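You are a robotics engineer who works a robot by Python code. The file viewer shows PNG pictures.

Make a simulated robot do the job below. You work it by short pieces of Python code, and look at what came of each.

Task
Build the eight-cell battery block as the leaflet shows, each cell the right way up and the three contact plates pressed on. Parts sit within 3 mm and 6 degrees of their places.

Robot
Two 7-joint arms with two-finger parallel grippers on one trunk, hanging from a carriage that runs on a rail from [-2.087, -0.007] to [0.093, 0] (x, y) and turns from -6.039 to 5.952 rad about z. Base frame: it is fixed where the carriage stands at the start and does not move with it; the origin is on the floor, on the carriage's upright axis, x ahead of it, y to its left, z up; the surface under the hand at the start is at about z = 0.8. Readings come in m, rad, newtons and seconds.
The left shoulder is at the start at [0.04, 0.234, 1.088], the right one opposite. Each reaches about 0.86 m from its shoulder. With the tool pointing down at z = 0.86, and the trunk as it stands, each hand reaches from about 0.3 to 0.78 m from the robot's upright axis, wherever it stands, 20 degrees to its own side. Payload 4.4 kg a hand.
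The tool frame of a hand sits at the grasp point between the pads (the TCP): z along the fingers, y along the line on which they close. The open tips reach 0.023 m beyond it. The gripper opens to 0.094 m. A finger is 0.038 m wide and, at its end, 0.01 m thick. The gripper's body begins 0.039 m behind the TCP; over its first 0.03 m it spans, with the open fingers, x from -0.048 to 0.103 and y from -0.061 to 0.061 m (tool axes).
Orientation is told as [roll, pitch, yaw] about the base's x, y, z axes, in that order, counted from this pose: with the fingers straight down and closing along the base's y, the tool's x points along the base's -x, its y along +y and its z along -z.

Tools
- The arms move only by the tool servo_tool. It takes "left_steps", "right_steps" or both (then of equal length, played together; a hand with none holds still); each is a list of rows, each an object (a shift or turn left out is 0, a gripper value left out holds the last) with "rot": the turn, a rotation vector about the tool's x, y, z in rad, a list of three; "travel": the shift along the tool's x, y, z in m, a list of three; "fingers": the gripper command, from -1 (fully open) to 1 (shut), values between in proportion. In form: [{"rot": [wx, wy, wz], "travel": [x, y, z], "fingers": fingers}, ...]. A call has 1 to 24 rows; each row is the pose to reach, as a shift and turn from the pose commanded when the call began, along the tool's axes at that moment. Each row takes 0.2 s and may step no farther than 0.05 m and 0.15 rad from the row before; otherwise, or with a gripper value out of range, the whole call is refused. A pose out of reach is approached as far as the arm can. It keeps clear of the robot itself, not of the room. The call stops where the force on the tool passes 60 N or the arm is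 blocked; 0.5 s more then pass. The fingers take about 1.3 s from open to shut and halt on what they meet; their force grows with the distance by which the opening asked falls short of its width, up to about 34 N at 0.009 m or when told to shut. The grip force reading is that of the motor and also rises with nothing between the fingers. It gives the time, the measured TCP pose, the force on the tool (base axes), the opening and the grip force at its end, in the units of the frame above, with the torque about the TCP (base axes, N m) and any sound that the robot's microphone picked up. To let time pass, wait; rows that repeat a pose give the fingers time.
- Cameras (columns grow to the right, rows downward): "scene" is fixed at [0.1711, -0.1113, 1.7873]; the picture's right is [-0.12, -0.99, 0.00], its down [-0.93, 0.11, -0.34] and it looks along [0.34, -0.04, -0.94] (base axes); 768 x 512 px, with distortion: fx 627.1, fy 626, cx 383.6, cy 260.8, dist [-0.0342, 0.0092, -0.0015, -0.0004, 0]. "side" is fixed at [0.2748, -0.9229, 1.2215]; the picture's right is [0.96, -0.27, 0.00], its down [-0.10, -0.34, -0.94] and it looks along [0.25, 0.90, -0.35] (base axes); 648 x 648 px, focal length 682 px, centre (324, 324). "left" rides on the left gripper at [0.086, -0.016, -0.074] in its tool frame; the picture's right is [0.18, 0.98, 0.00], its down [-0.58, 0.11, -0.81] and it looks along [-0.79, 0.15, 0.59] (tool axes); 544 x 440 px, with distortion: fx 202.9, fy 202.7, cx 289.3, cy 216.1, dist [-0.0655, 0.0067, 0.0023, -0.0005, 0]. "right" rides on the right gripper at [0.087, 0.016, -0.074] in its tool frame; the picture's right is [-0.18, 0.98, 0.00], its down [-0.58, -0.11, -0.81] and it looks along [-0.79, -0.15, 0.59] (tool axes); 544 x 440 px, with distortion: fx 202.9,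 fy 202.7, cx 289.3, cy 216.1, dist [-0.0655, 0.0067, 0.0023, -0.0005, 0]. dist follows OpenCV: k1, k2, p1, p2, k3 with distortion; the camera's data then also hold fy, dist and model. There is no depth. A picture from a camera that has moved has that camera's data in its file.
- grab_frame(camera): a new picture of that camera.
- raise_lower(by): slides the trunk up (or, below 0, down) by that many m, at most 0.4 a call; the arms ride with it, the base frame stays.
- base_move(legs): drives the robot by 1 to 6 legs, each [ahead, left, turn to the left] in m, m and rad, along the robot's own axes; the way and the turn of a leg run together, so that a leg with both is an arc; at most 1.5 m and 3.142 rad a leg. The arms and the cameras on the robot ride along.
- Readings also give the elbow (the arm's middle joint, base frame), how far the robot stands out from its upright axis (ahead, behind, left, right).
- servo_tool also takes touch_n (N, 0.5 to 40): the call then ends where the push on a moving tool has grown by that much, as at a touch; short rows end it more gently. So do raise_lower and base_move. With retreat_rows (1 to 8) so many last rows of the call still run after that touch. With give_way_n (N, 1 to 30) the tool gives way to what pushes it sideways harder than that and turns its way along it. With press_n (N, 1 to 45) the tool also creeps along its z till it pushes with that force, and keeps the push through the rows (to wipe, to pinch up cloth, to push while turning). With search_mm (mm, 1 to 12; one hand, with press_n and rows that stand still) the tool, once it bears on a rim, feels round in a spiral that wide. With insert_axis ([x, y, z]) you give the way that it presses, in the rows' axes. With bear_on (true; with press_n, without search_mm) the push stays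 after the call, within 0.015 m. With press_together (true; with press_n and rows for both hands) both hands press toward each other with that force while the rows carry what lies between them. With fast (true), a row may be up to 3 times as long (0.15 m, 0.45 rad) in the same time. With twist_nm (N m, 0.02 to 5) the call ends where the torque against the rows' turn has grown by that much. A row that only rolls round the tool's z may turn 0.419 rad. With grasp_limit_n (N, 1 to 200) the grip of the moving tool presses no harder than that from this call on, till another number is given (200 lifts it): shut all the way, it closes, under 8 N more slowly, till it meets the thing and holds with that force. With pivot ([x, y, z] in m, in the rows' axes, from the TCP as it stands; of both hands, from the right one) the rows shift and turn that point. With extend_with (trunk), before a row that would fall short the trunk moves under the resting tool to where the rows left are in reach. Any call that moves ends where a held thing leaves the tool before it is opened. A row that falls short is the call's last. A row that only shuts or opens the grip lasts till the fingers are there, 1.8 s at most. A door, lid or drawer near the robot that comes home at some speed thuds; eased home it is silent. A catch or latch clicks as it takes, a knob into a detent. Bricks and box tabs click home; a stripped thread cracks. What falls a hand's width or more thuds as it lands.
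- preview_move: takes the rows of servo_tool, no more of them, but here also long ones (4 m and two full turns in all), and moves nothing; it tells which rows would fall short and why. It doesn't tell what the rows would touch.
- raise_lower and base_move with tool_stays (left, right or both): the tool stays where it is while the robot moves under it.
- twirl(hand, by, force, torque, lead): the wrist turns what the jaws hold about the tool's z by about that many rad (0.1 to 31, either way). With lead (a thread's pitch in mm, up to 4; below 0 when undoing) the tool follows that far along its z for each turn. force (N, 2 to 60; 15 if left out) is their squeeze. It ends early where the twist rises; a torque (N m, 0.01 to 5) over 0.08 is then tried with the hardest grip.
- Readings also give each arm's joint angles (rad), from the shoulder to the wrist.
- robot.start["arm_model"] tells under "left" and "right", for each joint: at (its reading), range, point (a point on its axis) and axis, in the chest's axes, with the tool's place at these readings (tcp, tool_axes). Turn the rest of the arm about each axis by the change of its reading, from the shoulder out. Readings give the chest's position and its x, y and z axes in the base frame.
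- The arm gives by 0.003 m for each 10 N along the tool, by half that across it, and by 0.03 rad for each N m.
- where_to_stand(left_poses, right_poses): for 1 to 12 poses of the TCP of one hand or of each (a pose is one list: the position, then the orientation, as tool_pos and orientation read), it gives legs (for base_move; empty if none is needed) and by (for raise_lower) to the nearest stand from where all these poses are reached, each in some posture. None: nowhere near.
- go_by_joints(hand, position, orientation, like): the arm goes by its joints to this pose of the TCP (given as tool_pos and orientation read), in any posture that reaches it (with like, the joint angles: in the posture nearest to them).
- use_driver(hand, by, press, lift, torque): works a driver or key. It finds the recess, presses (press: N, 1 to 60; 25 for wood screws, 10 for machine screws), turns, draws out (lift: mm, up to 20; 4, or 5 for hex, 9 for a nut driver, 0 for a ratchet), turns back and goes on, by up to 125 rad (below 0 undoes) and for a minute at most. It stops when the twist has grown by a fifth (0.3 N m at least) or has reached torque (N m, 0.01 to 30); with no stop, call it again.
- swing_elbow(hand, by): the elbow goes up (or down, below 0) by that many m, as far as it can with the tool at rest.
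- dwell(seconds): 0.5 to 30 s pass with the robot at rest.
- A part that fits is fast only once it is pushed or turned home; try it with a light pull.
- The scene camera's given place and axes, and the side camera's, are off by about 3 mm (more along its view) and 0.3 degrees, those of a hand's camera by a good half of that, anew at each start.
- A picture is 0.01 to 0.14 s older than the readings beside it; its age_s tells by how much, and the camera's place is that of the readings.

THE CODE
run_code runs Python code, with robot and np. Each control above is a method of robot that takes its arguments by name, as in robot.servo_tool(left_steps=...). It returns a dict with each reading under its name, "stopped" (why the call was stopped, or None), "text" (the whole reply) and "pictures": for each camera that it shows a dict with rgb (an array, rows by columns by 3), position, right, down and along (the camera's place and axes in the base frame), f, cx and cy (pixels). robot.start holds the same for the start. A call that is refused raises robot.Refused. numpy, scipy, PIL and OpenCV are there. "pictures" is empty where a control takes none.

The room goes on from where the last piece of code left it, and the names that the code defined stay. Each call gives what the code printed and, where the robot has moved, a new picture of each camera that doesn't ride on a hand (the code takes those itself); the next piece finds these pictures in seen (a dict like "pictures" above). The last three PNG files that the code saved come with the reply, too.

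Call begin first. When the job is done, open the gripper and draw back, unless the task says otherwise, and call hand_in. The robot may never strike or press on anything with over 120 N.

Request:
begin()

```text
The code runs in /workdir/runs/start0.
t: 0.0
left_tool_pos: [0.5453, 0.1082, 1.1338]
left_orientation: [0.0, -0.001, 0.001]
left_ft_force: [0.3, 0.6, 0.2]
left_torque: [0.01, -0.03, -0.01]
left_gripper_width: 0.0939
left_gripper_force: 0.1
left_joint angles: [1.724, 0.414, -1.201, 1.48, 1.684, -2.011, 1.117]
left_elbow: [0.3891, 0.3563, 1.1528]
right_tool_pos: [0.3946, -0.2856, 1.0627]
right_orientation: [0.001, 0.001, 0.001]
right_ft_force: [-0.2, 0.1, -0.5]
right_torque: [0.0, 0.01, -0.01]
right_gripper_width: 0.0938
right_gripper_force: 0.1
right_joint angles: [1.449, 1.031, -0.972, 2.176, 1.813, -2.011, 1.178]
right_elbow: [0.2548, -0.542, 1.082]
trunk travel left (down, up): [-0.225, 0.545]
robot x, y, heading: [0.0013, 0.0022, 0.004]
stands out: [0.597, 0.094, 0.438, 0.621]
chest position: [-0.0005, -0.0002, 1.0894]
chest axes: [[1.0, 0.0, 0.0], [0.0, 1.0, 0.0], [0.0, 0.0, 1.0]]
at 0 s; pictures: scene, side
```

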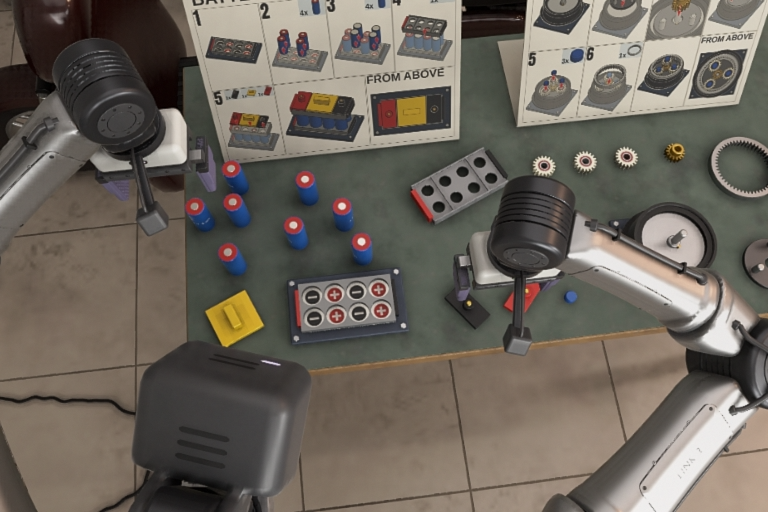

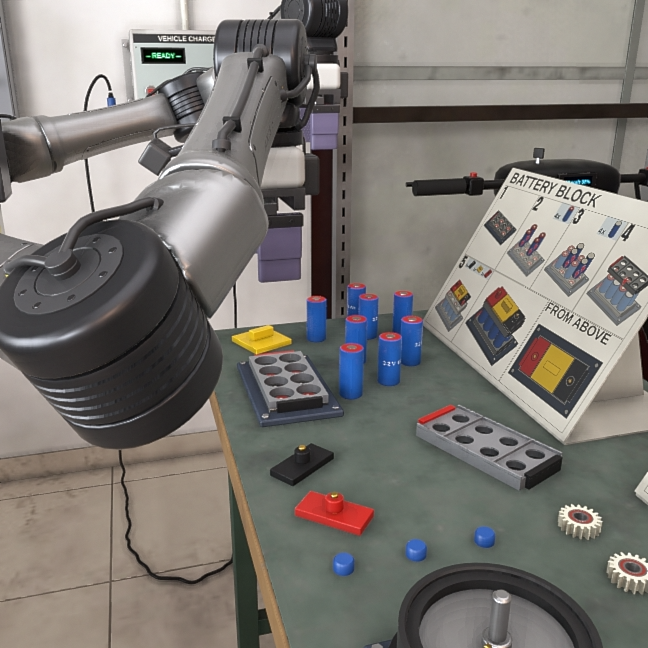

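```python
import cv2, json
from PIL import Image
print(robot.start.keys())
print({k:v for k,v in robot.start['pictures']['scene'].items() if k!='rgb'})
print(robot.start['arm_model'])
def save(name, rgb, s=1):
    im=Image.fromarray(rgb)
    if s!=1: im=im.resize((int(im.width*s),int(im.height*s)),Image.LANCZOS)
    im.save(name)
L=robot.grab_frame(camera='left'); R=robot.grab_frame(camera='right')
print(L.keys(), L['text'])
save('l.png',L['pictures']['left']['rgb'],2)
save('r.png',R['pictures']['right']['rgb'],2)
sc=robot.start['pictures']['scene']['rgb']
save('leaf.png',sc[0:170,180:480],4)
print({k:v for k,v in L['pictures']['left'].items() if k!='rgb'})
```

```text
dict_keys(['stopped', 'text', 't', 'left_tool_pos', 'left_orientation', 'left_ft_force', 'left_torque', 'left_gripper_width', 'left_gripper_force', 'left_joint angles', 'left_elbow', 'right_tool_pos', 'right_orientation', 'right_ft_force', 'right_torque', 'right_gripper_width', 'right_gripper_force', 'right_joint angles', 'right_elbow', 'trunk travel left (down, up)', 'robot x, y, heading', 'stands out', 'chest position', 'chest axes', 'pictures', 'arm_model'])
{'position': array([ 0.1711, -0.1113,  1.7873]), 'right': array([-0.1212, -0.9926,  0.    ]), 'down': array([-0.9343,  0.1141, -0.3377]), 'along': array([ 0.3352, -0.0409, -0.9413]), 'f': 627.1, 'cx': 383.6, 'cy': 260.8, 'fy': 626.0, 'dist': array([-0.0342,  0.0092, -0.0015, -0.0004,  0.    ]), 'model': 'radial', 'age_s': 0.032}
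{'left': {'at': [1.72456, 0.41364, -1.20148, 1.47969, 1.68389, -2.0101, 1.11788], 'range': [[-1.15192, 2.96706], [-0.40143, 2.56563], [-2.56563, 2.56563], [0.03491, 2.51327], [-2.86234, 2.86234], [-2.00713, 2.00713], [-3.00197, 3.00197]], 'point': [[0.04, 0.1614, 0.0], [0.04, 0.2343, 0.0], [0.1417, 0.2795, 0.0158], [0.3887, 0.3582, 0.0655], [0.4573, 0.2883, 0.113], [0.5449, 0.1082, 0.2071], [0.5449, 0.1082, 0.1521]], 'axis': [[0.0, -1.0, 0.0], [-0.1532, 0.0, 0.9882], [-0.9049, -0.4019, -0.1403], [0.2863, -0.3306, -0.8993], [-0.3961, 0.8138, -0.4252], [-0.8992, -0.4376, 0.0001], [0.0001, 0.0, 1.0]], 'slides': [False, False, False, False, False, False, False], 'tcp': [0.5449, 0.1082, 0.0451], 'tool_axes': [[-1.0, 0.0, 0.0001], [0.0, 1.0, 0.0], [-0.0001, 0.0, -1.0]]}, 'right': {'at': [1.44932, 1.03166, -0.97215, 2.17608, 1.8134, -2.0101, 1.1788], 'range': [[-1.15192, 2.96706], [-0.40143, 2.56563], [-2.56563, 2.56563], [0.03491, 2.51327], [-2.86234, 2.86234], [-2.00713, 2.00713], [-3.00197, 3.00197]], 'point': [[0.04, -0.1614, 0.0], [0.04, -0.2344, 0.0], [0.0972, -0.3308, -0.007], [0.255, -0.5425, -0.0085], [0.3177, -0.4698, 0.0426], [0.3941, -0.2846, 0.1366], [0.3941, -0.2846, 0.0816]], 'axis': [[0.0, -1.0, 0.0], [-0.1212, 0.0, -0.9926], [0.5095, -0.8582, -0.0622], [-0.38, -0.2893, 0.8786], [0.3449, 0.837, 0.4248], [0.9244, -0.3814, 0.0008], [0.0005, -0.0008, -1.0]], 'slides': [False, False, False, False, False, False, False], 'tcp': [0.3942, -0.2847, -0.0254], 'tool_axes': [[-1.0, -0.0006, -0.0005], [-0.0006, 1.0, -0.0008], [0.0005, -0.0008, -1.0]]}}
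dict_keys(['stopped', 'text', 'taken', 'pictures']) taken
{'position': array([0.4593, 0.093 , 1.2073]), 'right': array([-1.861e-01,  9.825e-01, -4.000e-04]), 'down': array([0.5806, 0.1103, 0.8067]), 'along': array([ 0.7927,  0.1499, -0.591 ]), 'f': 202.9, 'cx': 289.3, 'cy': 216.1, 'fy': 202.7, 'dist': array([-0.0655,  0.0067,  0.0023, -0.0005,  0.    ]), 'model': 'radial', 'age_s': 0.021}
at 0 s; pictures: l.png, r.png, leaf.png
```

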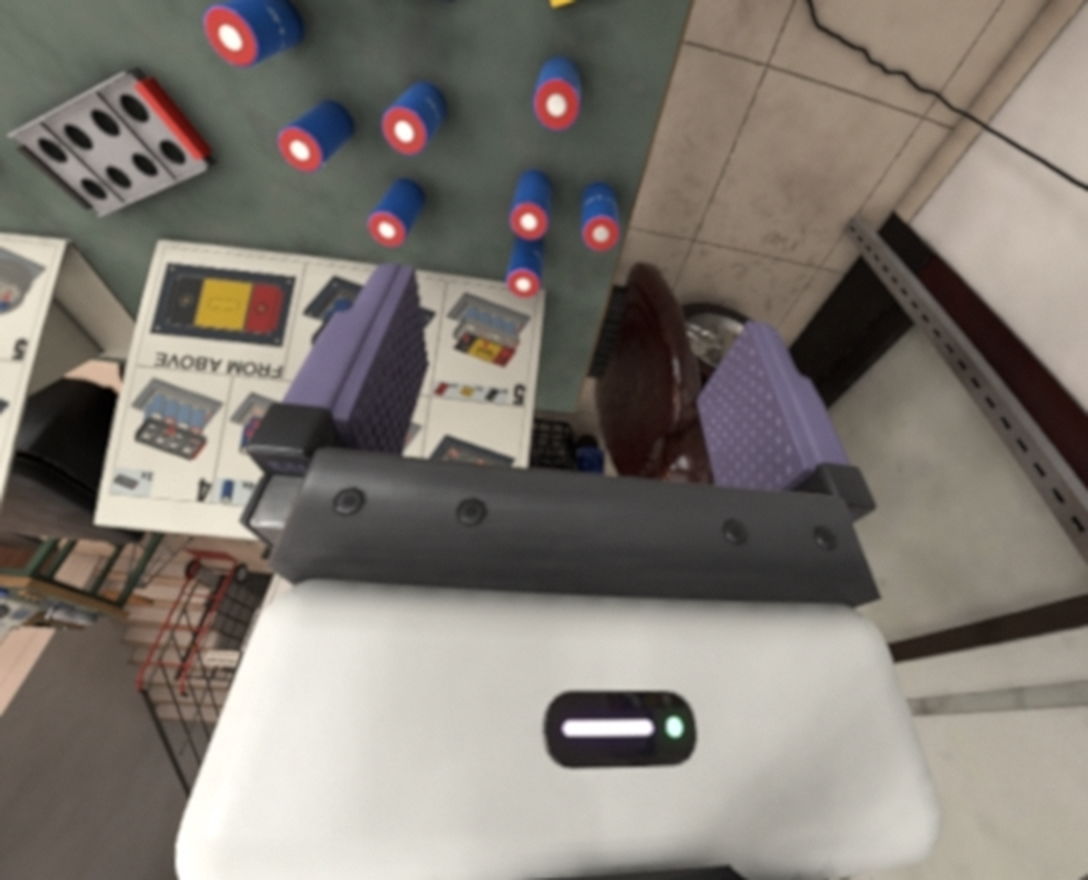

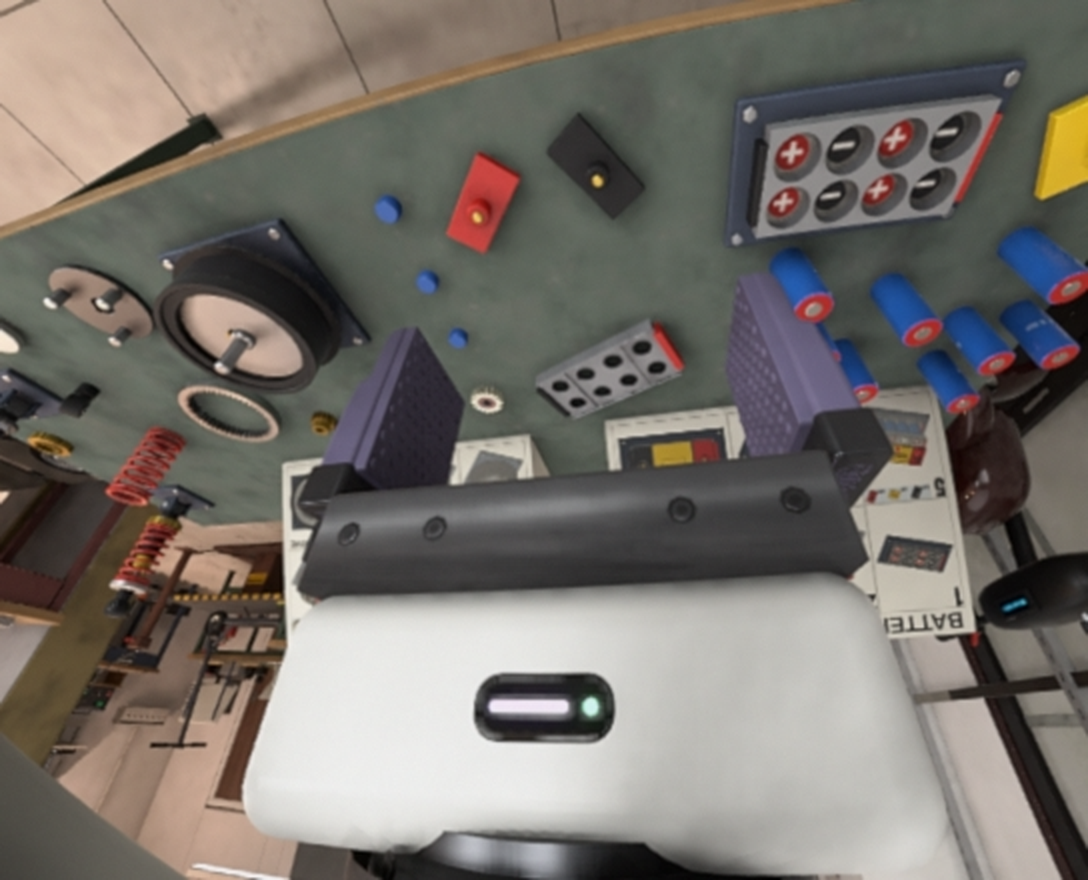

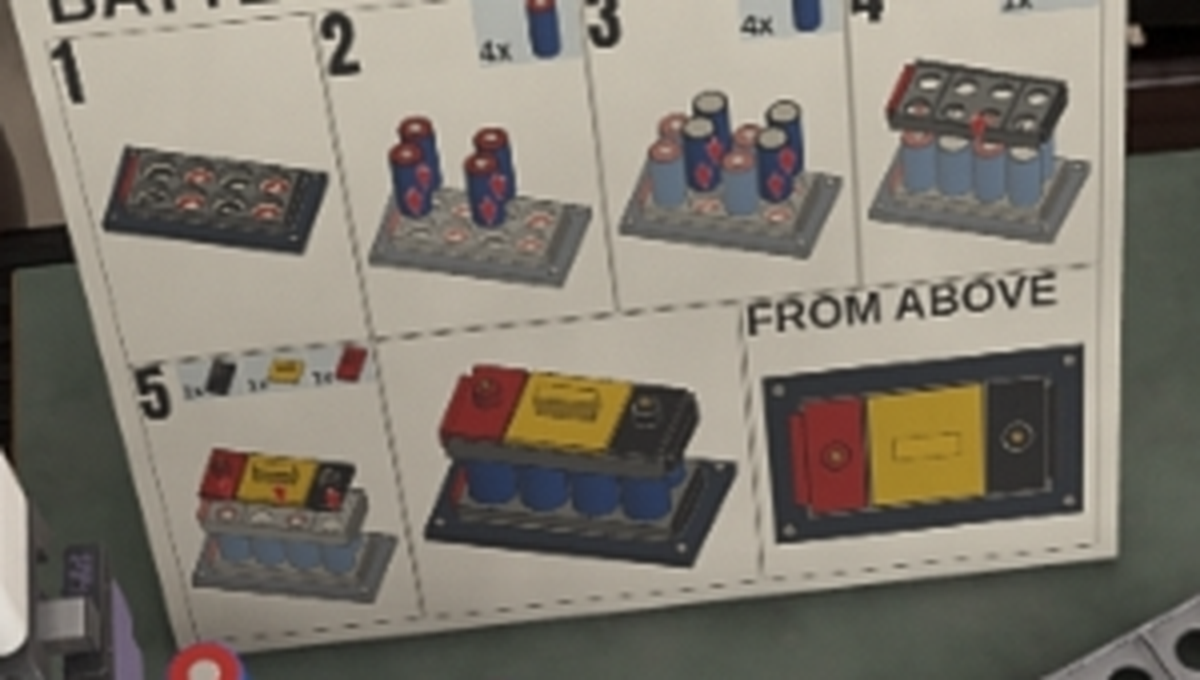

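```python
sd=robot.start['pictures']['side']['rgb']
save('a.png',sd[160:450,410:648],4)
save('b.png',sd[270:560,220:580],3.5)
save('c.png',sc[140:360,170:600],3)
print({k:v for k,v in robot.start['pictures']['side'].items() if k!='rgb'})
```

```text
{'position': array([ 0.2748, -0.9229,  1.2215]), 'right': array([ 0.9632, -0.2689,  0.    ]), 'down': array([-0.0951, -0.3406, -0.9354]), 'along': array([ 0.2516,  0.9009, -0.3536]), 'f': 681.9, 'cx': 324.0, 'cy': 324.0, 'age_s': 0.02}
at 0 s; pictures: a.png, b.png, c.png
```

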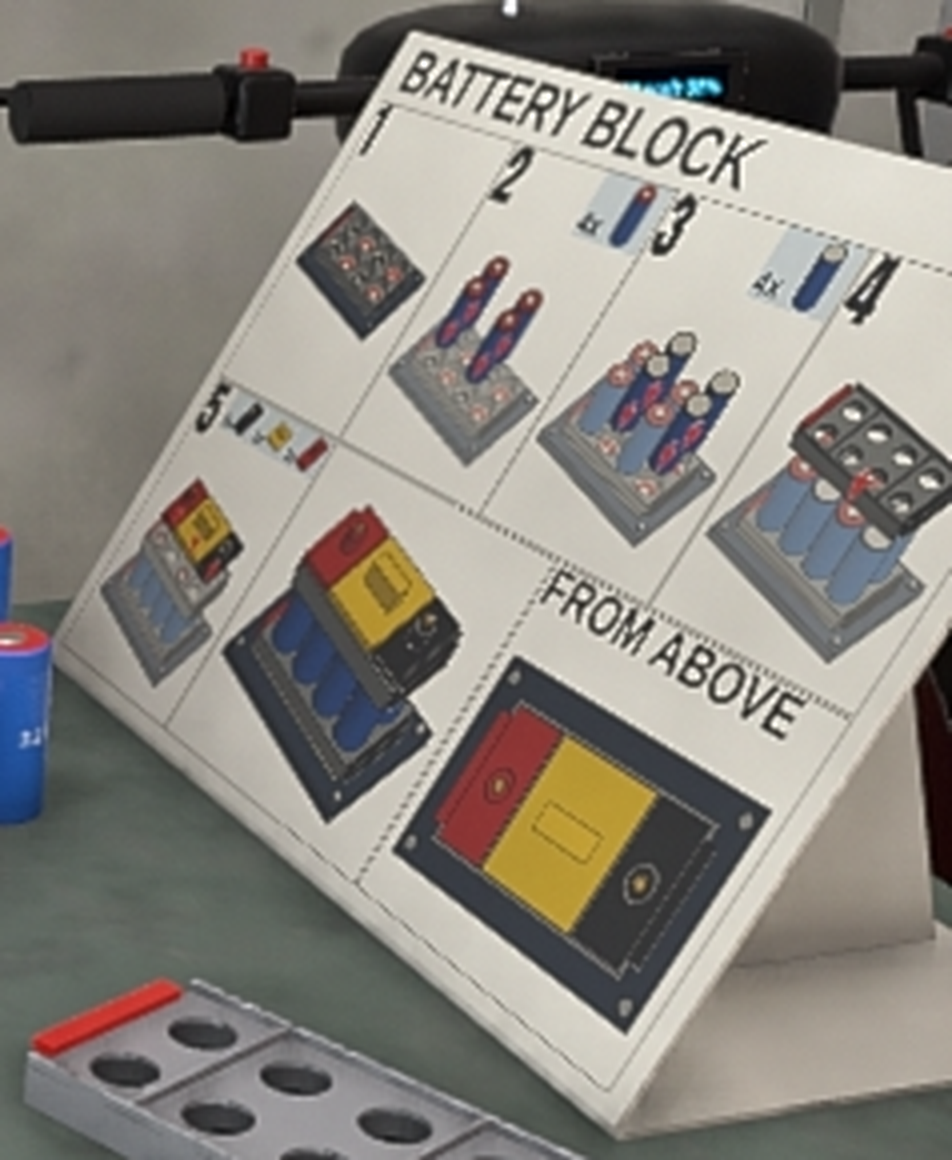

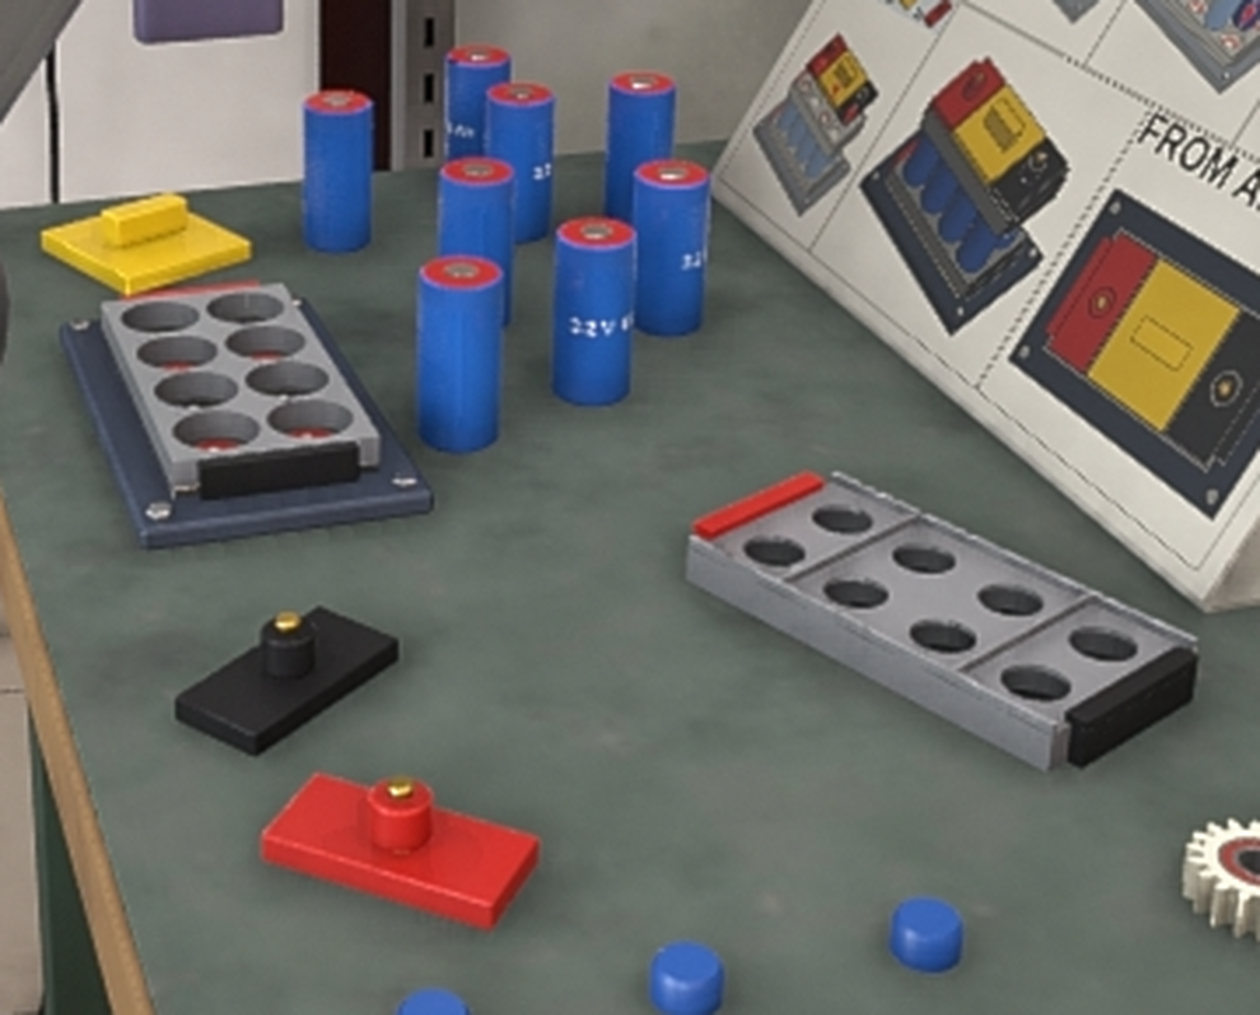

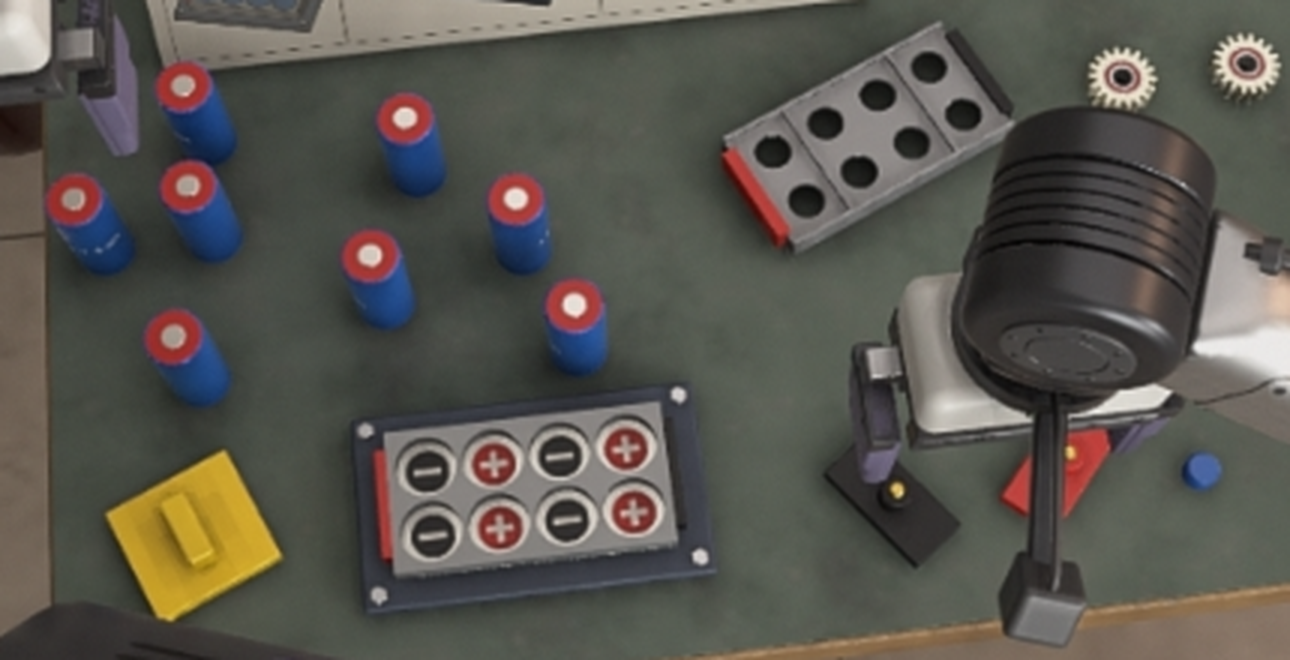

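```python
from scipy.spatial.transform import Rotation as Rot
from scipy.optimize import least_squares
np.set_printoptions(precision=4,suppress=True,linewidth=150)
def KD(c):
    K=np.array([[c['f'],0,c['cx']],[0,c.get('fy',c['f']),c['cy']],[0,0,1.]])
    return K,np.array(c.get('dist',np.zeros(5)),float)
def Rc(c):
    M=np.array([c['right'],c['down'],c['along']],float).T
    u,s,vt=np.linalg.svd(M); return u@vt
def ray(c,uv):
    K,D=KD(c)
    p=cv2.undistortPointsIter(np.array(uv,float).reshape(-1,1,2),K,D,None,None,(cv2.TERM_CRITERIA_COUNT|cv2.TERM_CRITERIA_EPS,100,1e-9)).reshape(-1,2)
    d=np.c_[p,np.ones(len(p))]@Rc(c).T
    d/=np.linalg.norm(d,axis=1,keepdims=True)
    return d if np.ndim(uv)>1 else d[0]
def proj(c,P):
    K,D=KD(c); P=np.array(P,float)
    q=(P.reshape(-1,3)-c['position'])@Rc(c)
    uv=cv2.projectPoints(q,np.zeros(3),np.zeros(3),K,D)[0].reshape(-1,2)
    return uv if P.ndim>1 else uv[0]
def onz(c,uv,z):
    d=ray(c,uv); o=np.array(c['position'])
    t=(z-o[2])/d[...,2]
    return o+d*t[...,None] if d.ndim>1 else o+d*t
def tri(obs):
    A=np.zeros((3,3));b=np.zeros(3)
    for c,uv in obs:
        d=ray(c,uv);M=np.eye(3)-np.outer(d,d);A+=M;b+=M@c['position']
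    p=np.linalg.solve(A,b)
    return p,[np.round(proj(c,p)-uv,1) for c,uv in obs]
S0=robot.start['pictures']['scene'];D0=robot.start['pictures']['side'];L0=L['pictures']['left'];R0=R['pictures']['right']
cs=lambda x,y:((x+.5)/3-.5+170,(y+.5)/3-.5+140)
ds=lambda x,y:((x+.5)/3.5-.5+220,(y+.5)/3.5-.5+270)
h=lambda x,y:((x+.5)/2-.5,(y+.5)/2-.5)
cells={'A':(cs(574,305),ds(461,270),h(230,36)),'B':(cs(516,199),ds(597,231),h(298,150)),'C':(cs(371,256),ds(477,170),h(404,131)),'D':(cs(405,118),ds(673,173),h(385,229)),
'E':(cs(174,336),ds(339,100),h(556,104)),'F':(cs(187,186),ds(521,92),h(529,221)),'G':(cs(183,85),ds(643,81),h(522,284)),'H':(cs(74,199),ds(479,55),h(600,233))}
for k,(a,b,c) in cells.items():
    print(k,tri([(S0,a),(D0,b)]),tri([(S0,a),(D0,b),(L0,c)]))
print('bolts')
for a,b,c in [(cs(699,556),ds(159,510),h(750,115)),(cs(678,395),ds(404,480),h(738,239)),(cs(378,596),ds(80,324),h(1012,77))]:
    print(tri([(S0,a),(D0,b)]),tri([(S0,a),(D0,b),(R0,c)]))
print('black',tri([(S0,cs(897,490)),(D0,ds(288,620)),(R0,h(598,180))]))
print('red',tri([(S0,cs(1070,452)),(D0,ds(400,787)),(R0,h(478,216))]))
print('cap holes')
for a,b in [(cs(772,151),ds(842,519)),(cs(806,201),ds(774,551)),(cs(929,67),ds(1103,644)),(cs(963,115),ds(1035,683))]:
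    print(tri([(S0,a),(D0,b)]))
print('holder holes')
for a,b in [(cs(427,467),ds(246,307)),(cs(433,532),ds(161,316)),(cs(626,446),ds(310,417)),(cs(633,510),ds(216,429))]:
    print(tri([(S0,a),(D0,b)]))
```

```text
A (array([ 0.5359, -0.12  ,  0.8695]), [array([ 0. , -0.8]), array([-0.8,  0.3])]) (array([ 0.5355, -0.1193,  0.8686]), [array([-0.4, -0.3]), array([-1.3,  0.7]), array([-0.5,  1.3])])
B (array([ 0.6004, -0.0959,  0.8694]), [array([ 0. , -0.8]), array([-0.8,  0.4])]) (array([ 0.6004, -0.0953,  0.8687]), [array([-0.3, -0.5]), array([-1. ,  0.7]), array([-0.4,  0.6])])
C (array([ 0.5764, -0.0163,  0.8695]), [array([ 0. , -0.6]), array([-0.6,  0.3])]) (array([ 0.5766, -0.0148,  0.8682]), [array([-0.9, -0.3]), array([-0.9,  0.7]), array([-1. ,  0.7])])
D (array([ 0.6561, -0.0407,  0.8689]), [array([ 0.1, -0.7]), array([-0.6,  0.3])]) (array([ 0.6559, -0.04  ,  0.868 ]), [array([-0.3, -0.3]), array([-0.9,  0.7]), array([-0.4,  0.7])])
E (array([0.5437, 0.0892, 0.8698]), [array([ 0. , -0.7]), array([-0.7,  0.3])]) (array([0.543 , 0.0908, 0.8689]), [array([-0.8, -0. ]), array([-1.3,  0.5]), array([-1.3,  1.6])])
F (array([0.6293, 0.0791, 0.8693]), [array([ 0. , -0.6]), array([-0.5,  0.2])]) (array([0.6291, 0.0807, 0.8681]), [array([-0.8, -0. ]), array([-1. ,  0.7]), array([-0.9,  1. ])])
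G (array([0.6905, 0.0788, 0.8695]), [array([ 0. , -0.5]), array([-0.4,  0.2])]) (array([0.6905, 0.0801, 0.8684]), [array([-0.6, -0.1]), array([-0.7,  0.6]), array([-0.6,  0.6])])
H (array([0.6289, 0.1399, 0.8692]), [array([ 0. , -0.4]), array([-0.4,  0.2])]) (array([0.6285, 0.1415, 0.8681]), [array([-0.8,  0.2]), array([-0.9,  0.5]), array([-1.,  1.])])
bolts
(array([ 0.4074, -0.1707,  0.8113]), [array([-0. , -0.4]), array([-0.5,  0.2])]) (array([ 0.4081, -0.1714,  0.8116]), [array([ 0.3, -0.9]), array([0.2, 0.1]), array([ 0.7, -1.5])])
(array([ 0.4988, -0.1713,  0.8107]), [array([-0. , -0.4]), array([-0.5,  0.2])]) (array([ 0.4993, -0.1713,  0.8112]), [array([-0. , -0.7]), array([-0.2, -0.2]), array([-0.1, -0.7])])
(array([0.4065, 0.0005, 0.8111]), [array([-0. , -0.5]), array([-0.5,  0.2])]) (array([0.4072, 0.    , 0.8109]), [array([ 0.2, -0.9]), array([0. , 0.3]), array([ 1.3, -1.3])])
black (array([ 0.4282, -0.2791,  0.8253]), [array([-0.1, -1.2]), array([-0.8,  0.1]), array([-0.2, -0.8])])
red (array([ 0.4375, -0.374 ,  0.8242]), [array([-0.7, -0.8]), array([-0.7,  0.2]), array([-0.8, -0.3])])
cap holes
(array([ 0.6394, -0.2439,  0.8119]), [array([ 0.1, -0.6]), array([-0.7,  0.3])])
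(array([ 0.6061, -0.2586,  0.8118]), [array([ 0.1, -0.7]), array([-1. ,  0.4])])
(array([ 0.6825, -0.3432,  0.812 ]), [array([ 0.1, -0.7]), array([-1. ,  0.5])])
(array([ 0.6494, -0.3574,  0.8117]), [array([ 0.1, -0.8]), array([-1.2,  0.5])])
holder holes
(array([ 0.4707, -0.0324,  0.825 ]), [array([-0. , -0.8]), array([-0.9,  0.3])])
(array([ 0.4347, -0.0325,  0.8252]), [array([-0. , -0.9]), array([-1. ,  0.3])])
(array([ 0.4702, -0.1392,  0.8246]), [array([-0. , -1.2]), array([-1.4,  0.5])])
(array([ 0.4345, -0.1387,  0.8242]), [array([-0.1, -1.1]), array([-1.3,  0.4])])
at 0 s; pictures: none, as the robot has not moved
```

```python
R00=np.diag([-1.,1,-1])
def ori2R(o): return Rot.from_euler('xyz',o).as_matrix()@R00
def R2ori(Rm): return Rot.from_matrix(Rm@R00).as_euler('xyz')
def Rdown(yaw=0,pitch=0,roll=0): return ori2R(np.radians([roll,pitch,yaw]))
ST=dict(robot.start)
def upd(r):
    for k,v in r.items():
        if k not in('pictures',): ST[k]=v
    return r
def pose(hd): return np.array(ST[hd+'_tool_pos'],float),ori2R(ST[hd+'_orientation'])
def show(hd=None):
    for x in ([hd] if hd else ['left','right']):
        print(x,'p',np.array(ST[x+'_tool_pos']),'o',np.round(np.degrees(ST[x+'_orientation']),2),'F',ST[x+'_ft_force'],'T',ST[x+'_torque'],'w',ST[x+'_gripper_width'],'gf',ST[x+'_gripper_force'],'q',np.round(ST[x+'_joint angles'],2),'el',np.round(ST[x+'_elbow'],3),'stop',ST['stopped'],'t',ST['t'])
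def wcmd(w): return float(np.clip(1-2*w/0.094,-1,1))
def mkrows(hd,p,Rm=None,step=0.03,rstep=0.12,fingers=None,n=None,ease=True):
    p0,R0_=pose(hd)
    if Rm is None: Rm=R0_
    d=R0_.T@(np.array(p,float)-p0); rv=Rot.from_matrix(R0_.T@Rm).as_rotvec()
    if n is None: n=max(1,int(np.ceil(max(np.linalg.norm(d)/step,np.linalg.norm(rv)/rstep))))
    rows=[]
    for i in range(1,n+1):
        s=i/n
        r={'travel':(d*s).tolist(),'rot':(rv*s).tolist()}
        if fingers is not None: r['fingers']=fingers
        rows.append(r)
    return rows
def move(hd,p,Rm=None,step=0.03,rstep=0.12,fingers=None,**kw):
    if Rm is None: Rm=pose(hd)[1]
    for it in range(6):
        rows=mkrows(hd,p,Rm,step,rstep,fingers)
        r=upd(robot.servo_tool(**{hd+'_steps':rows[:24]},**kw))
        if r['stopped']: print('STOPPED',r['stopped']); return r
        if len(rows)<=24: break
    e=np.linalg.norm(pose(hd)[0]-p); ea=Rot.from_matrix(pose(hd)[1].T@Rm).magnitude()
    if e>0.004 or ea>0.03: print('SHORT',hd,e,ea,r['text'][:300])
    return r
def prev(hd,p,Rm=None):
    rows=mkrows(hd,p,Rm,0.05,0.15)
    if len(rows)>24: rows=mkrows(hd,p,Rm,n=24)
    r=robot.preview_move(**{hd+'_steps':rows}); return r['text']
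def grab(cam): return robot.grab_frame(camera=cam)['pictures'][cam]
print(robot.start['right_tool_pos'],robot.start['right_orientation'])
print(prev('right',[0.48,-0.10,0.97],Rdown()))
print(prev('left',[0.50,0.25,1.05],Rdown()))
```

```text
[0.3946, -0.2856, 1.0627] [0.001, 0.001, 0.001]
every row is in reach
every row is in reach
at 0 s; pictures: scene, side
```

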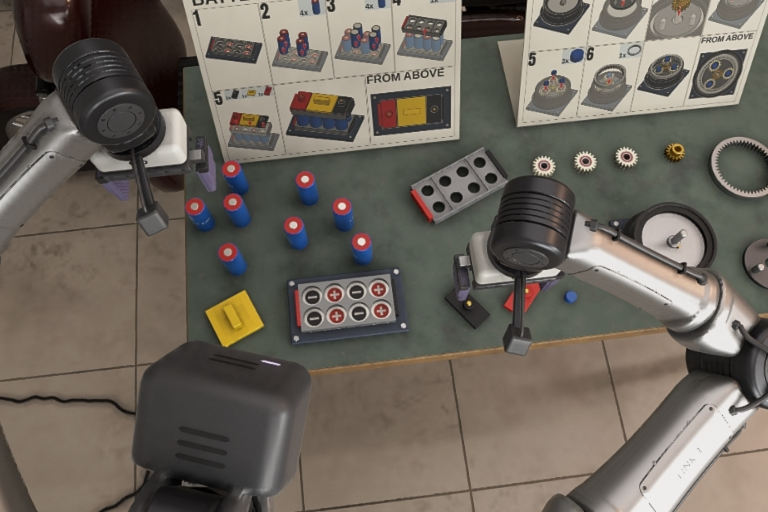

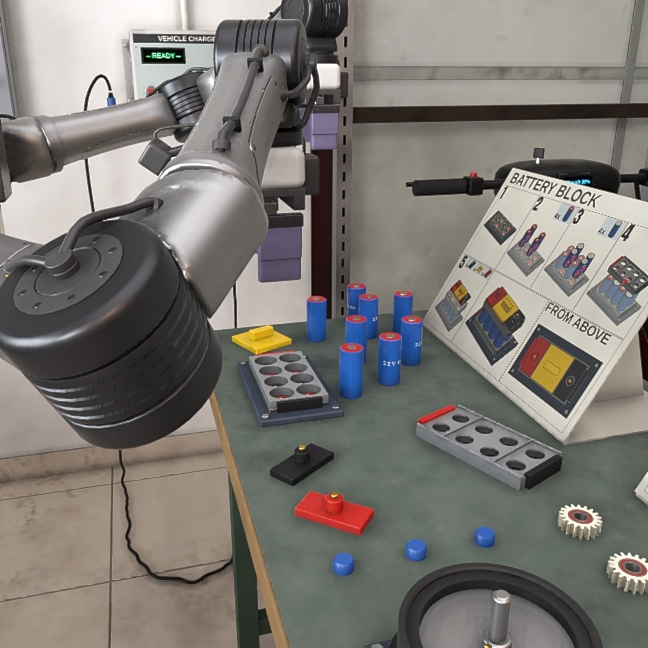

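```python
r=move('left',[0.50,0.25,1.05],Rdown()); show('left')
r=move('right',[0.46,-0.10,0.97],Rdown()); show('right')
print(r['text'])
CAL={'left':[],'right':[]}
def shot(hd,name=None,s=2):
    c=grab(hd); c=dict(c); c['tp'],c['tR']=pose(hd); c['hd']=hd
    if name: save(name,c['rgb'],s)
    return c
c=shot('right','r.png'); CAL['right'].append(c)
```

```text
left p [0.5006 0.2505 1.0486] o [ 0.   -0.06  0.06] F [0.5, -0.5, -0.2] T [0.02, 0.02, 0.01] w 0.0939 gf 0.1 q [ 1.78  0.87 -1.49  1.84  1.76 -1.76  0.99] el [0.302 0.502 1.142] stop None t 1.7
right p [ 0.4576 -0.099   0.9697] o [0.   0.11 0.06] F [0.3, 0.1, 0.7] T [0.0, -0.03, 0.02] w 0.0938 gf 0.1 q [ 1.56  0.57 -1.42  1.96  1.62 -1.71  1.4 ] el [ 0.37  -0.411  1.086] stop None t 3.8
t: 3.8
left_tool_pos: [0.5007, 0.2507, 1.0489]
left_orientation: [0.0, -0.001, 0.001]
left_ft_force: [0.9, -0.3, -0.1]
left_torque: [0.03, 0.01, -0.01]
left_gripper_width: 0.0939
left_gripper_force: 0.0
left_joint angles: [1.785, 0.867, -1.501, 1.834, 1.768, -1.759, 0.99]
left_elbow: [0.3016, 0.5034, 1.143]
right_tool_pos: [0.4576, -0.099, 0.9697]
right_orientation: [0.0, 0.002, 0.001]
right_ft_force: [0.3, 0.1, 0.7]
right_torque: [0.0, -0.03, 0.02]
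right_gripper_width: 0.0938
right_gripper_force: 0.1
right_joint angles: [1.557, 0.571, -1.415, 1.963, 1.618, -1.714, 1.395]
right_elbow: [0.3699, -0.4107, 1.086]
right joints allow a turn about the tool's z of: [1.571, -4.363]
trunk travel left (down, up): [-0.225, 0.545]
robot x, y, heading: [0.0013, 0.0022, 0.004]
stands out: [0.553, 0.094, 0.572, 0.479]
chest position: [-0.0, -0.0004, 1.0858]
chest axes: [[1.0, 0.0, 0.0], [0.0, 1.0, 0.0001], [0.0, -0.0001, 1.0]]
at 4 s; pictures: scene, side, r.png
```

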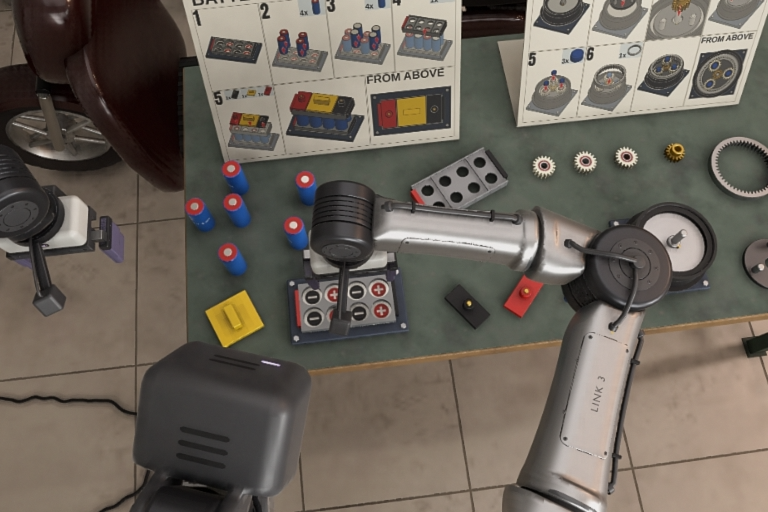

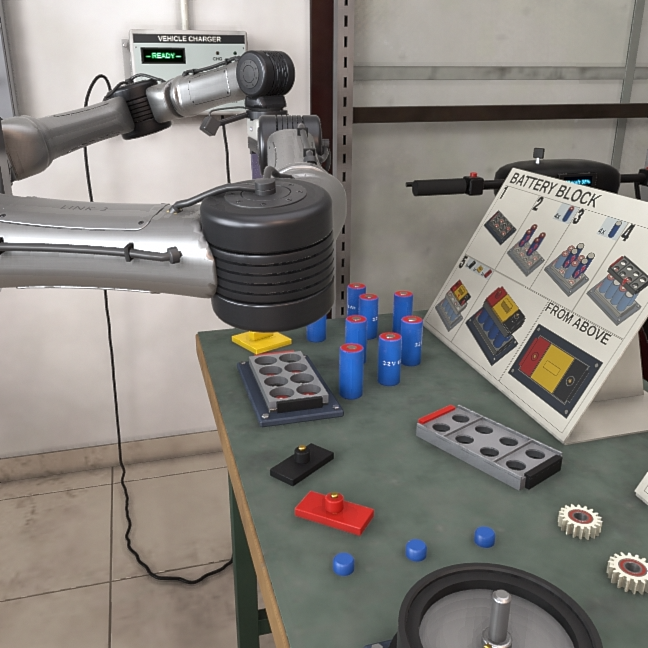

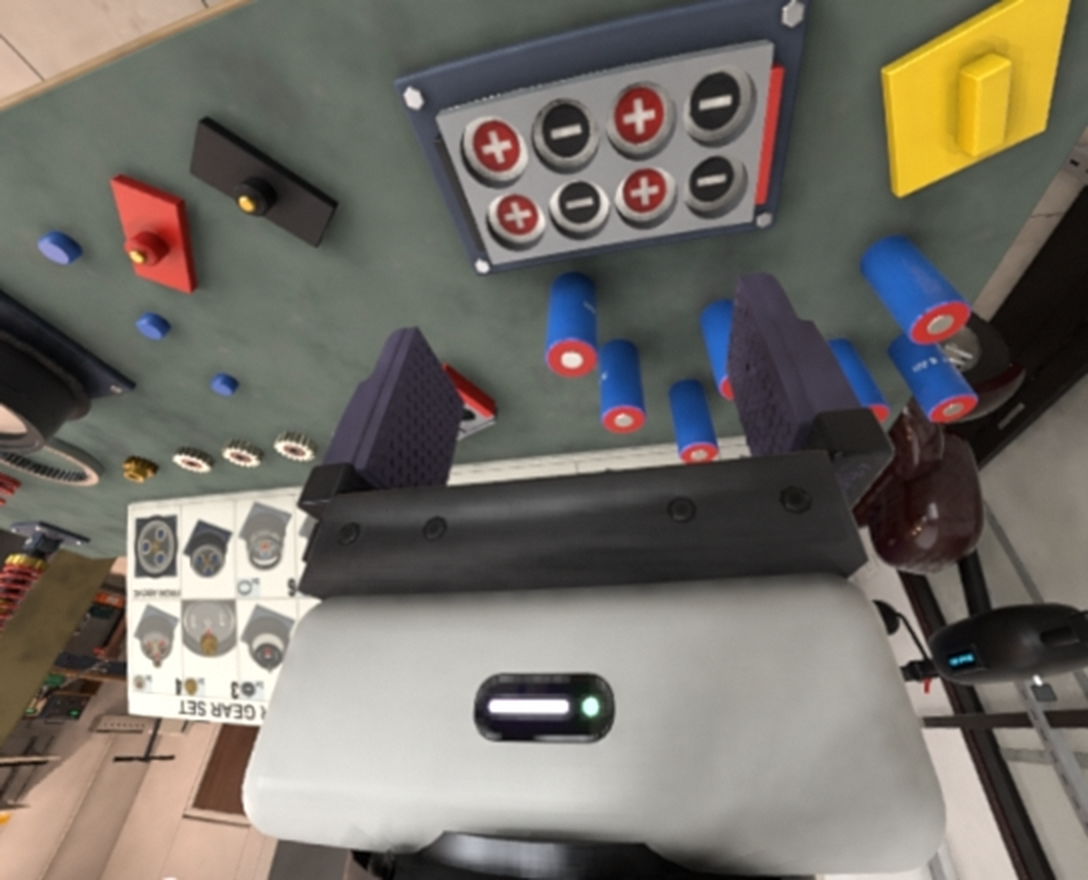

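```python
def settle(hd,p,Rm=None,tol=0.0004,n=3,**kw):
    if Rm is None: Rm=pose(hd)[1]
    for i in range(n):
        e=np.linalg.norm(pose(hd)[0]-p); ea=Rot.from_matrix(pose(hd)[1].T@Rm).magnitude()
        if e<tol and ea<0.003: break
        rows=mkrows(hd,p,Rm); rows=rows+[rows[-1]]
        r=upd(robot.servo_tool(**{hd+'_steps':rows},**kw))
        if r['stopped']: print('STOPPED',r['stopped']); return r
def wait(t=0.5): return upd(robot.dwell(seconds=t))
wait(); show('right')
CAL['right']=[shot('right')]
plan=[([0.46,-0.10,0.92],Rdown(0)),([0.46,-0.05,0.93],Rdown(45)),([0.45,-0.06,0.94],Rdown(90)),([0.46,-0.07,0.94],Rdown(20,15)),([0.46,-0.13,0.93],Rdown(-45)),([0.45,-0.12,0.94],Rdown(-80))]
for p,Rm in plan:
    t=prev('right',p,Rm)
    if 'every row' not in t: print(t); continue
    move('right',p,Rm); wait(); show('right'); CAL['right'].append(shot('right'))
def mont(ims,nc=3):
    ims=list(ims)
    while len(ims)%nc: ims.append(np.zeros_like(ims[0]))
    return np.vstack([np.hstack(ims[i:i+nc]) for i in range(0,len(ims),nc)])
save('m.png',mont([c['rgb'] for c in CAL['right']]))
```

```text
right p [ 0.4575 -0.0993  0.97  ] o [0.06 0.06 0.06] F [-0.2, 0.4, -0.4] T [0.02, 0.01, 0.0] w 0.0938 gf 0.0 q [ 1.56  0.57 -1.42  1.96  1.62 -1.71  1.4 ] el [ 0.37  -0.411  1.086] stop None t 4.3
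right p [ 0.4609 -0.0994  0.9192] o [0.06 0.06 0.06] F [-0.6, 0.3, -0.7] T [0.0, 0.01, -0.01] w 0.0938 gf 0.2 q [ 1.48  0.58 -1.46  1.97  1.52 -1.65  1.38] el [ 0.371 -0.413  1.057] stop None t 5.6
right p [ 0.4612 -0.0516  0.9297] o [-0.29 -0.11 44.81] F [-0.3, -1.3, 0.3] T [0.02, 0.03, -0.01] w 0.0938 gf 0.0 q [ 1.5   0.45 -1.47  1.9   1.52 -1.66  0.67] el [ 0.388 -0.369  1.066] stop None t 8.0
right p [ 0.4512 -0.0597  0.9405] o [ 0.06 -0.06 89.95] F [0.0, -0.6, -0.1] T [-0.02, 0.03, -0.01] w 0.0938 gf 0.0 q [ 1.52  0.48 -1.47  1.95  1.56 -1.66 -0.1 ] el [ 0.385 -0.379  1.072] stop None t 10.2
right p [ 0.4601 -0.0693  0.9397] o [-0.17 15.36 20.23] F [-0.2, 0.6, 0.3] T [-0.01, -0.02, -0.01] w 0.0938 gf 0.1 q [ 1.56  0.43 -1.51  1.77  1.8  -1.77  1.01] el [ 0.392 -0.363  1.081] stop None t 13.4
right p [ 0.459  -0.129   0.9298] o [  0.4    0.11 -44.98] F [0.1, 0.3, 0.2] T [0.0, -0.02, 0.04] w 0.0938 gf 0.1 q [ 1.58  0.66 -1.55  2.    1.59 -1.59  2.13] el [ 0.354 -0.44   1.082] stop None t 16.2
right p [ 0.4508 -0.1216  0.9403] o [  0.23  -0.23 -80.16] F [-0.4, 0.9, -1.0] T [0.0, -0.01, 0.01] w 0.0938 gf 0.0 q [ 1.62  0.64 -1.57  2.03  1.62 -1.59  2.78] el [ 0.358 -0.434  1.095] stop None t 18.3
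at 18 s; pictures: scene, side, m.png
```

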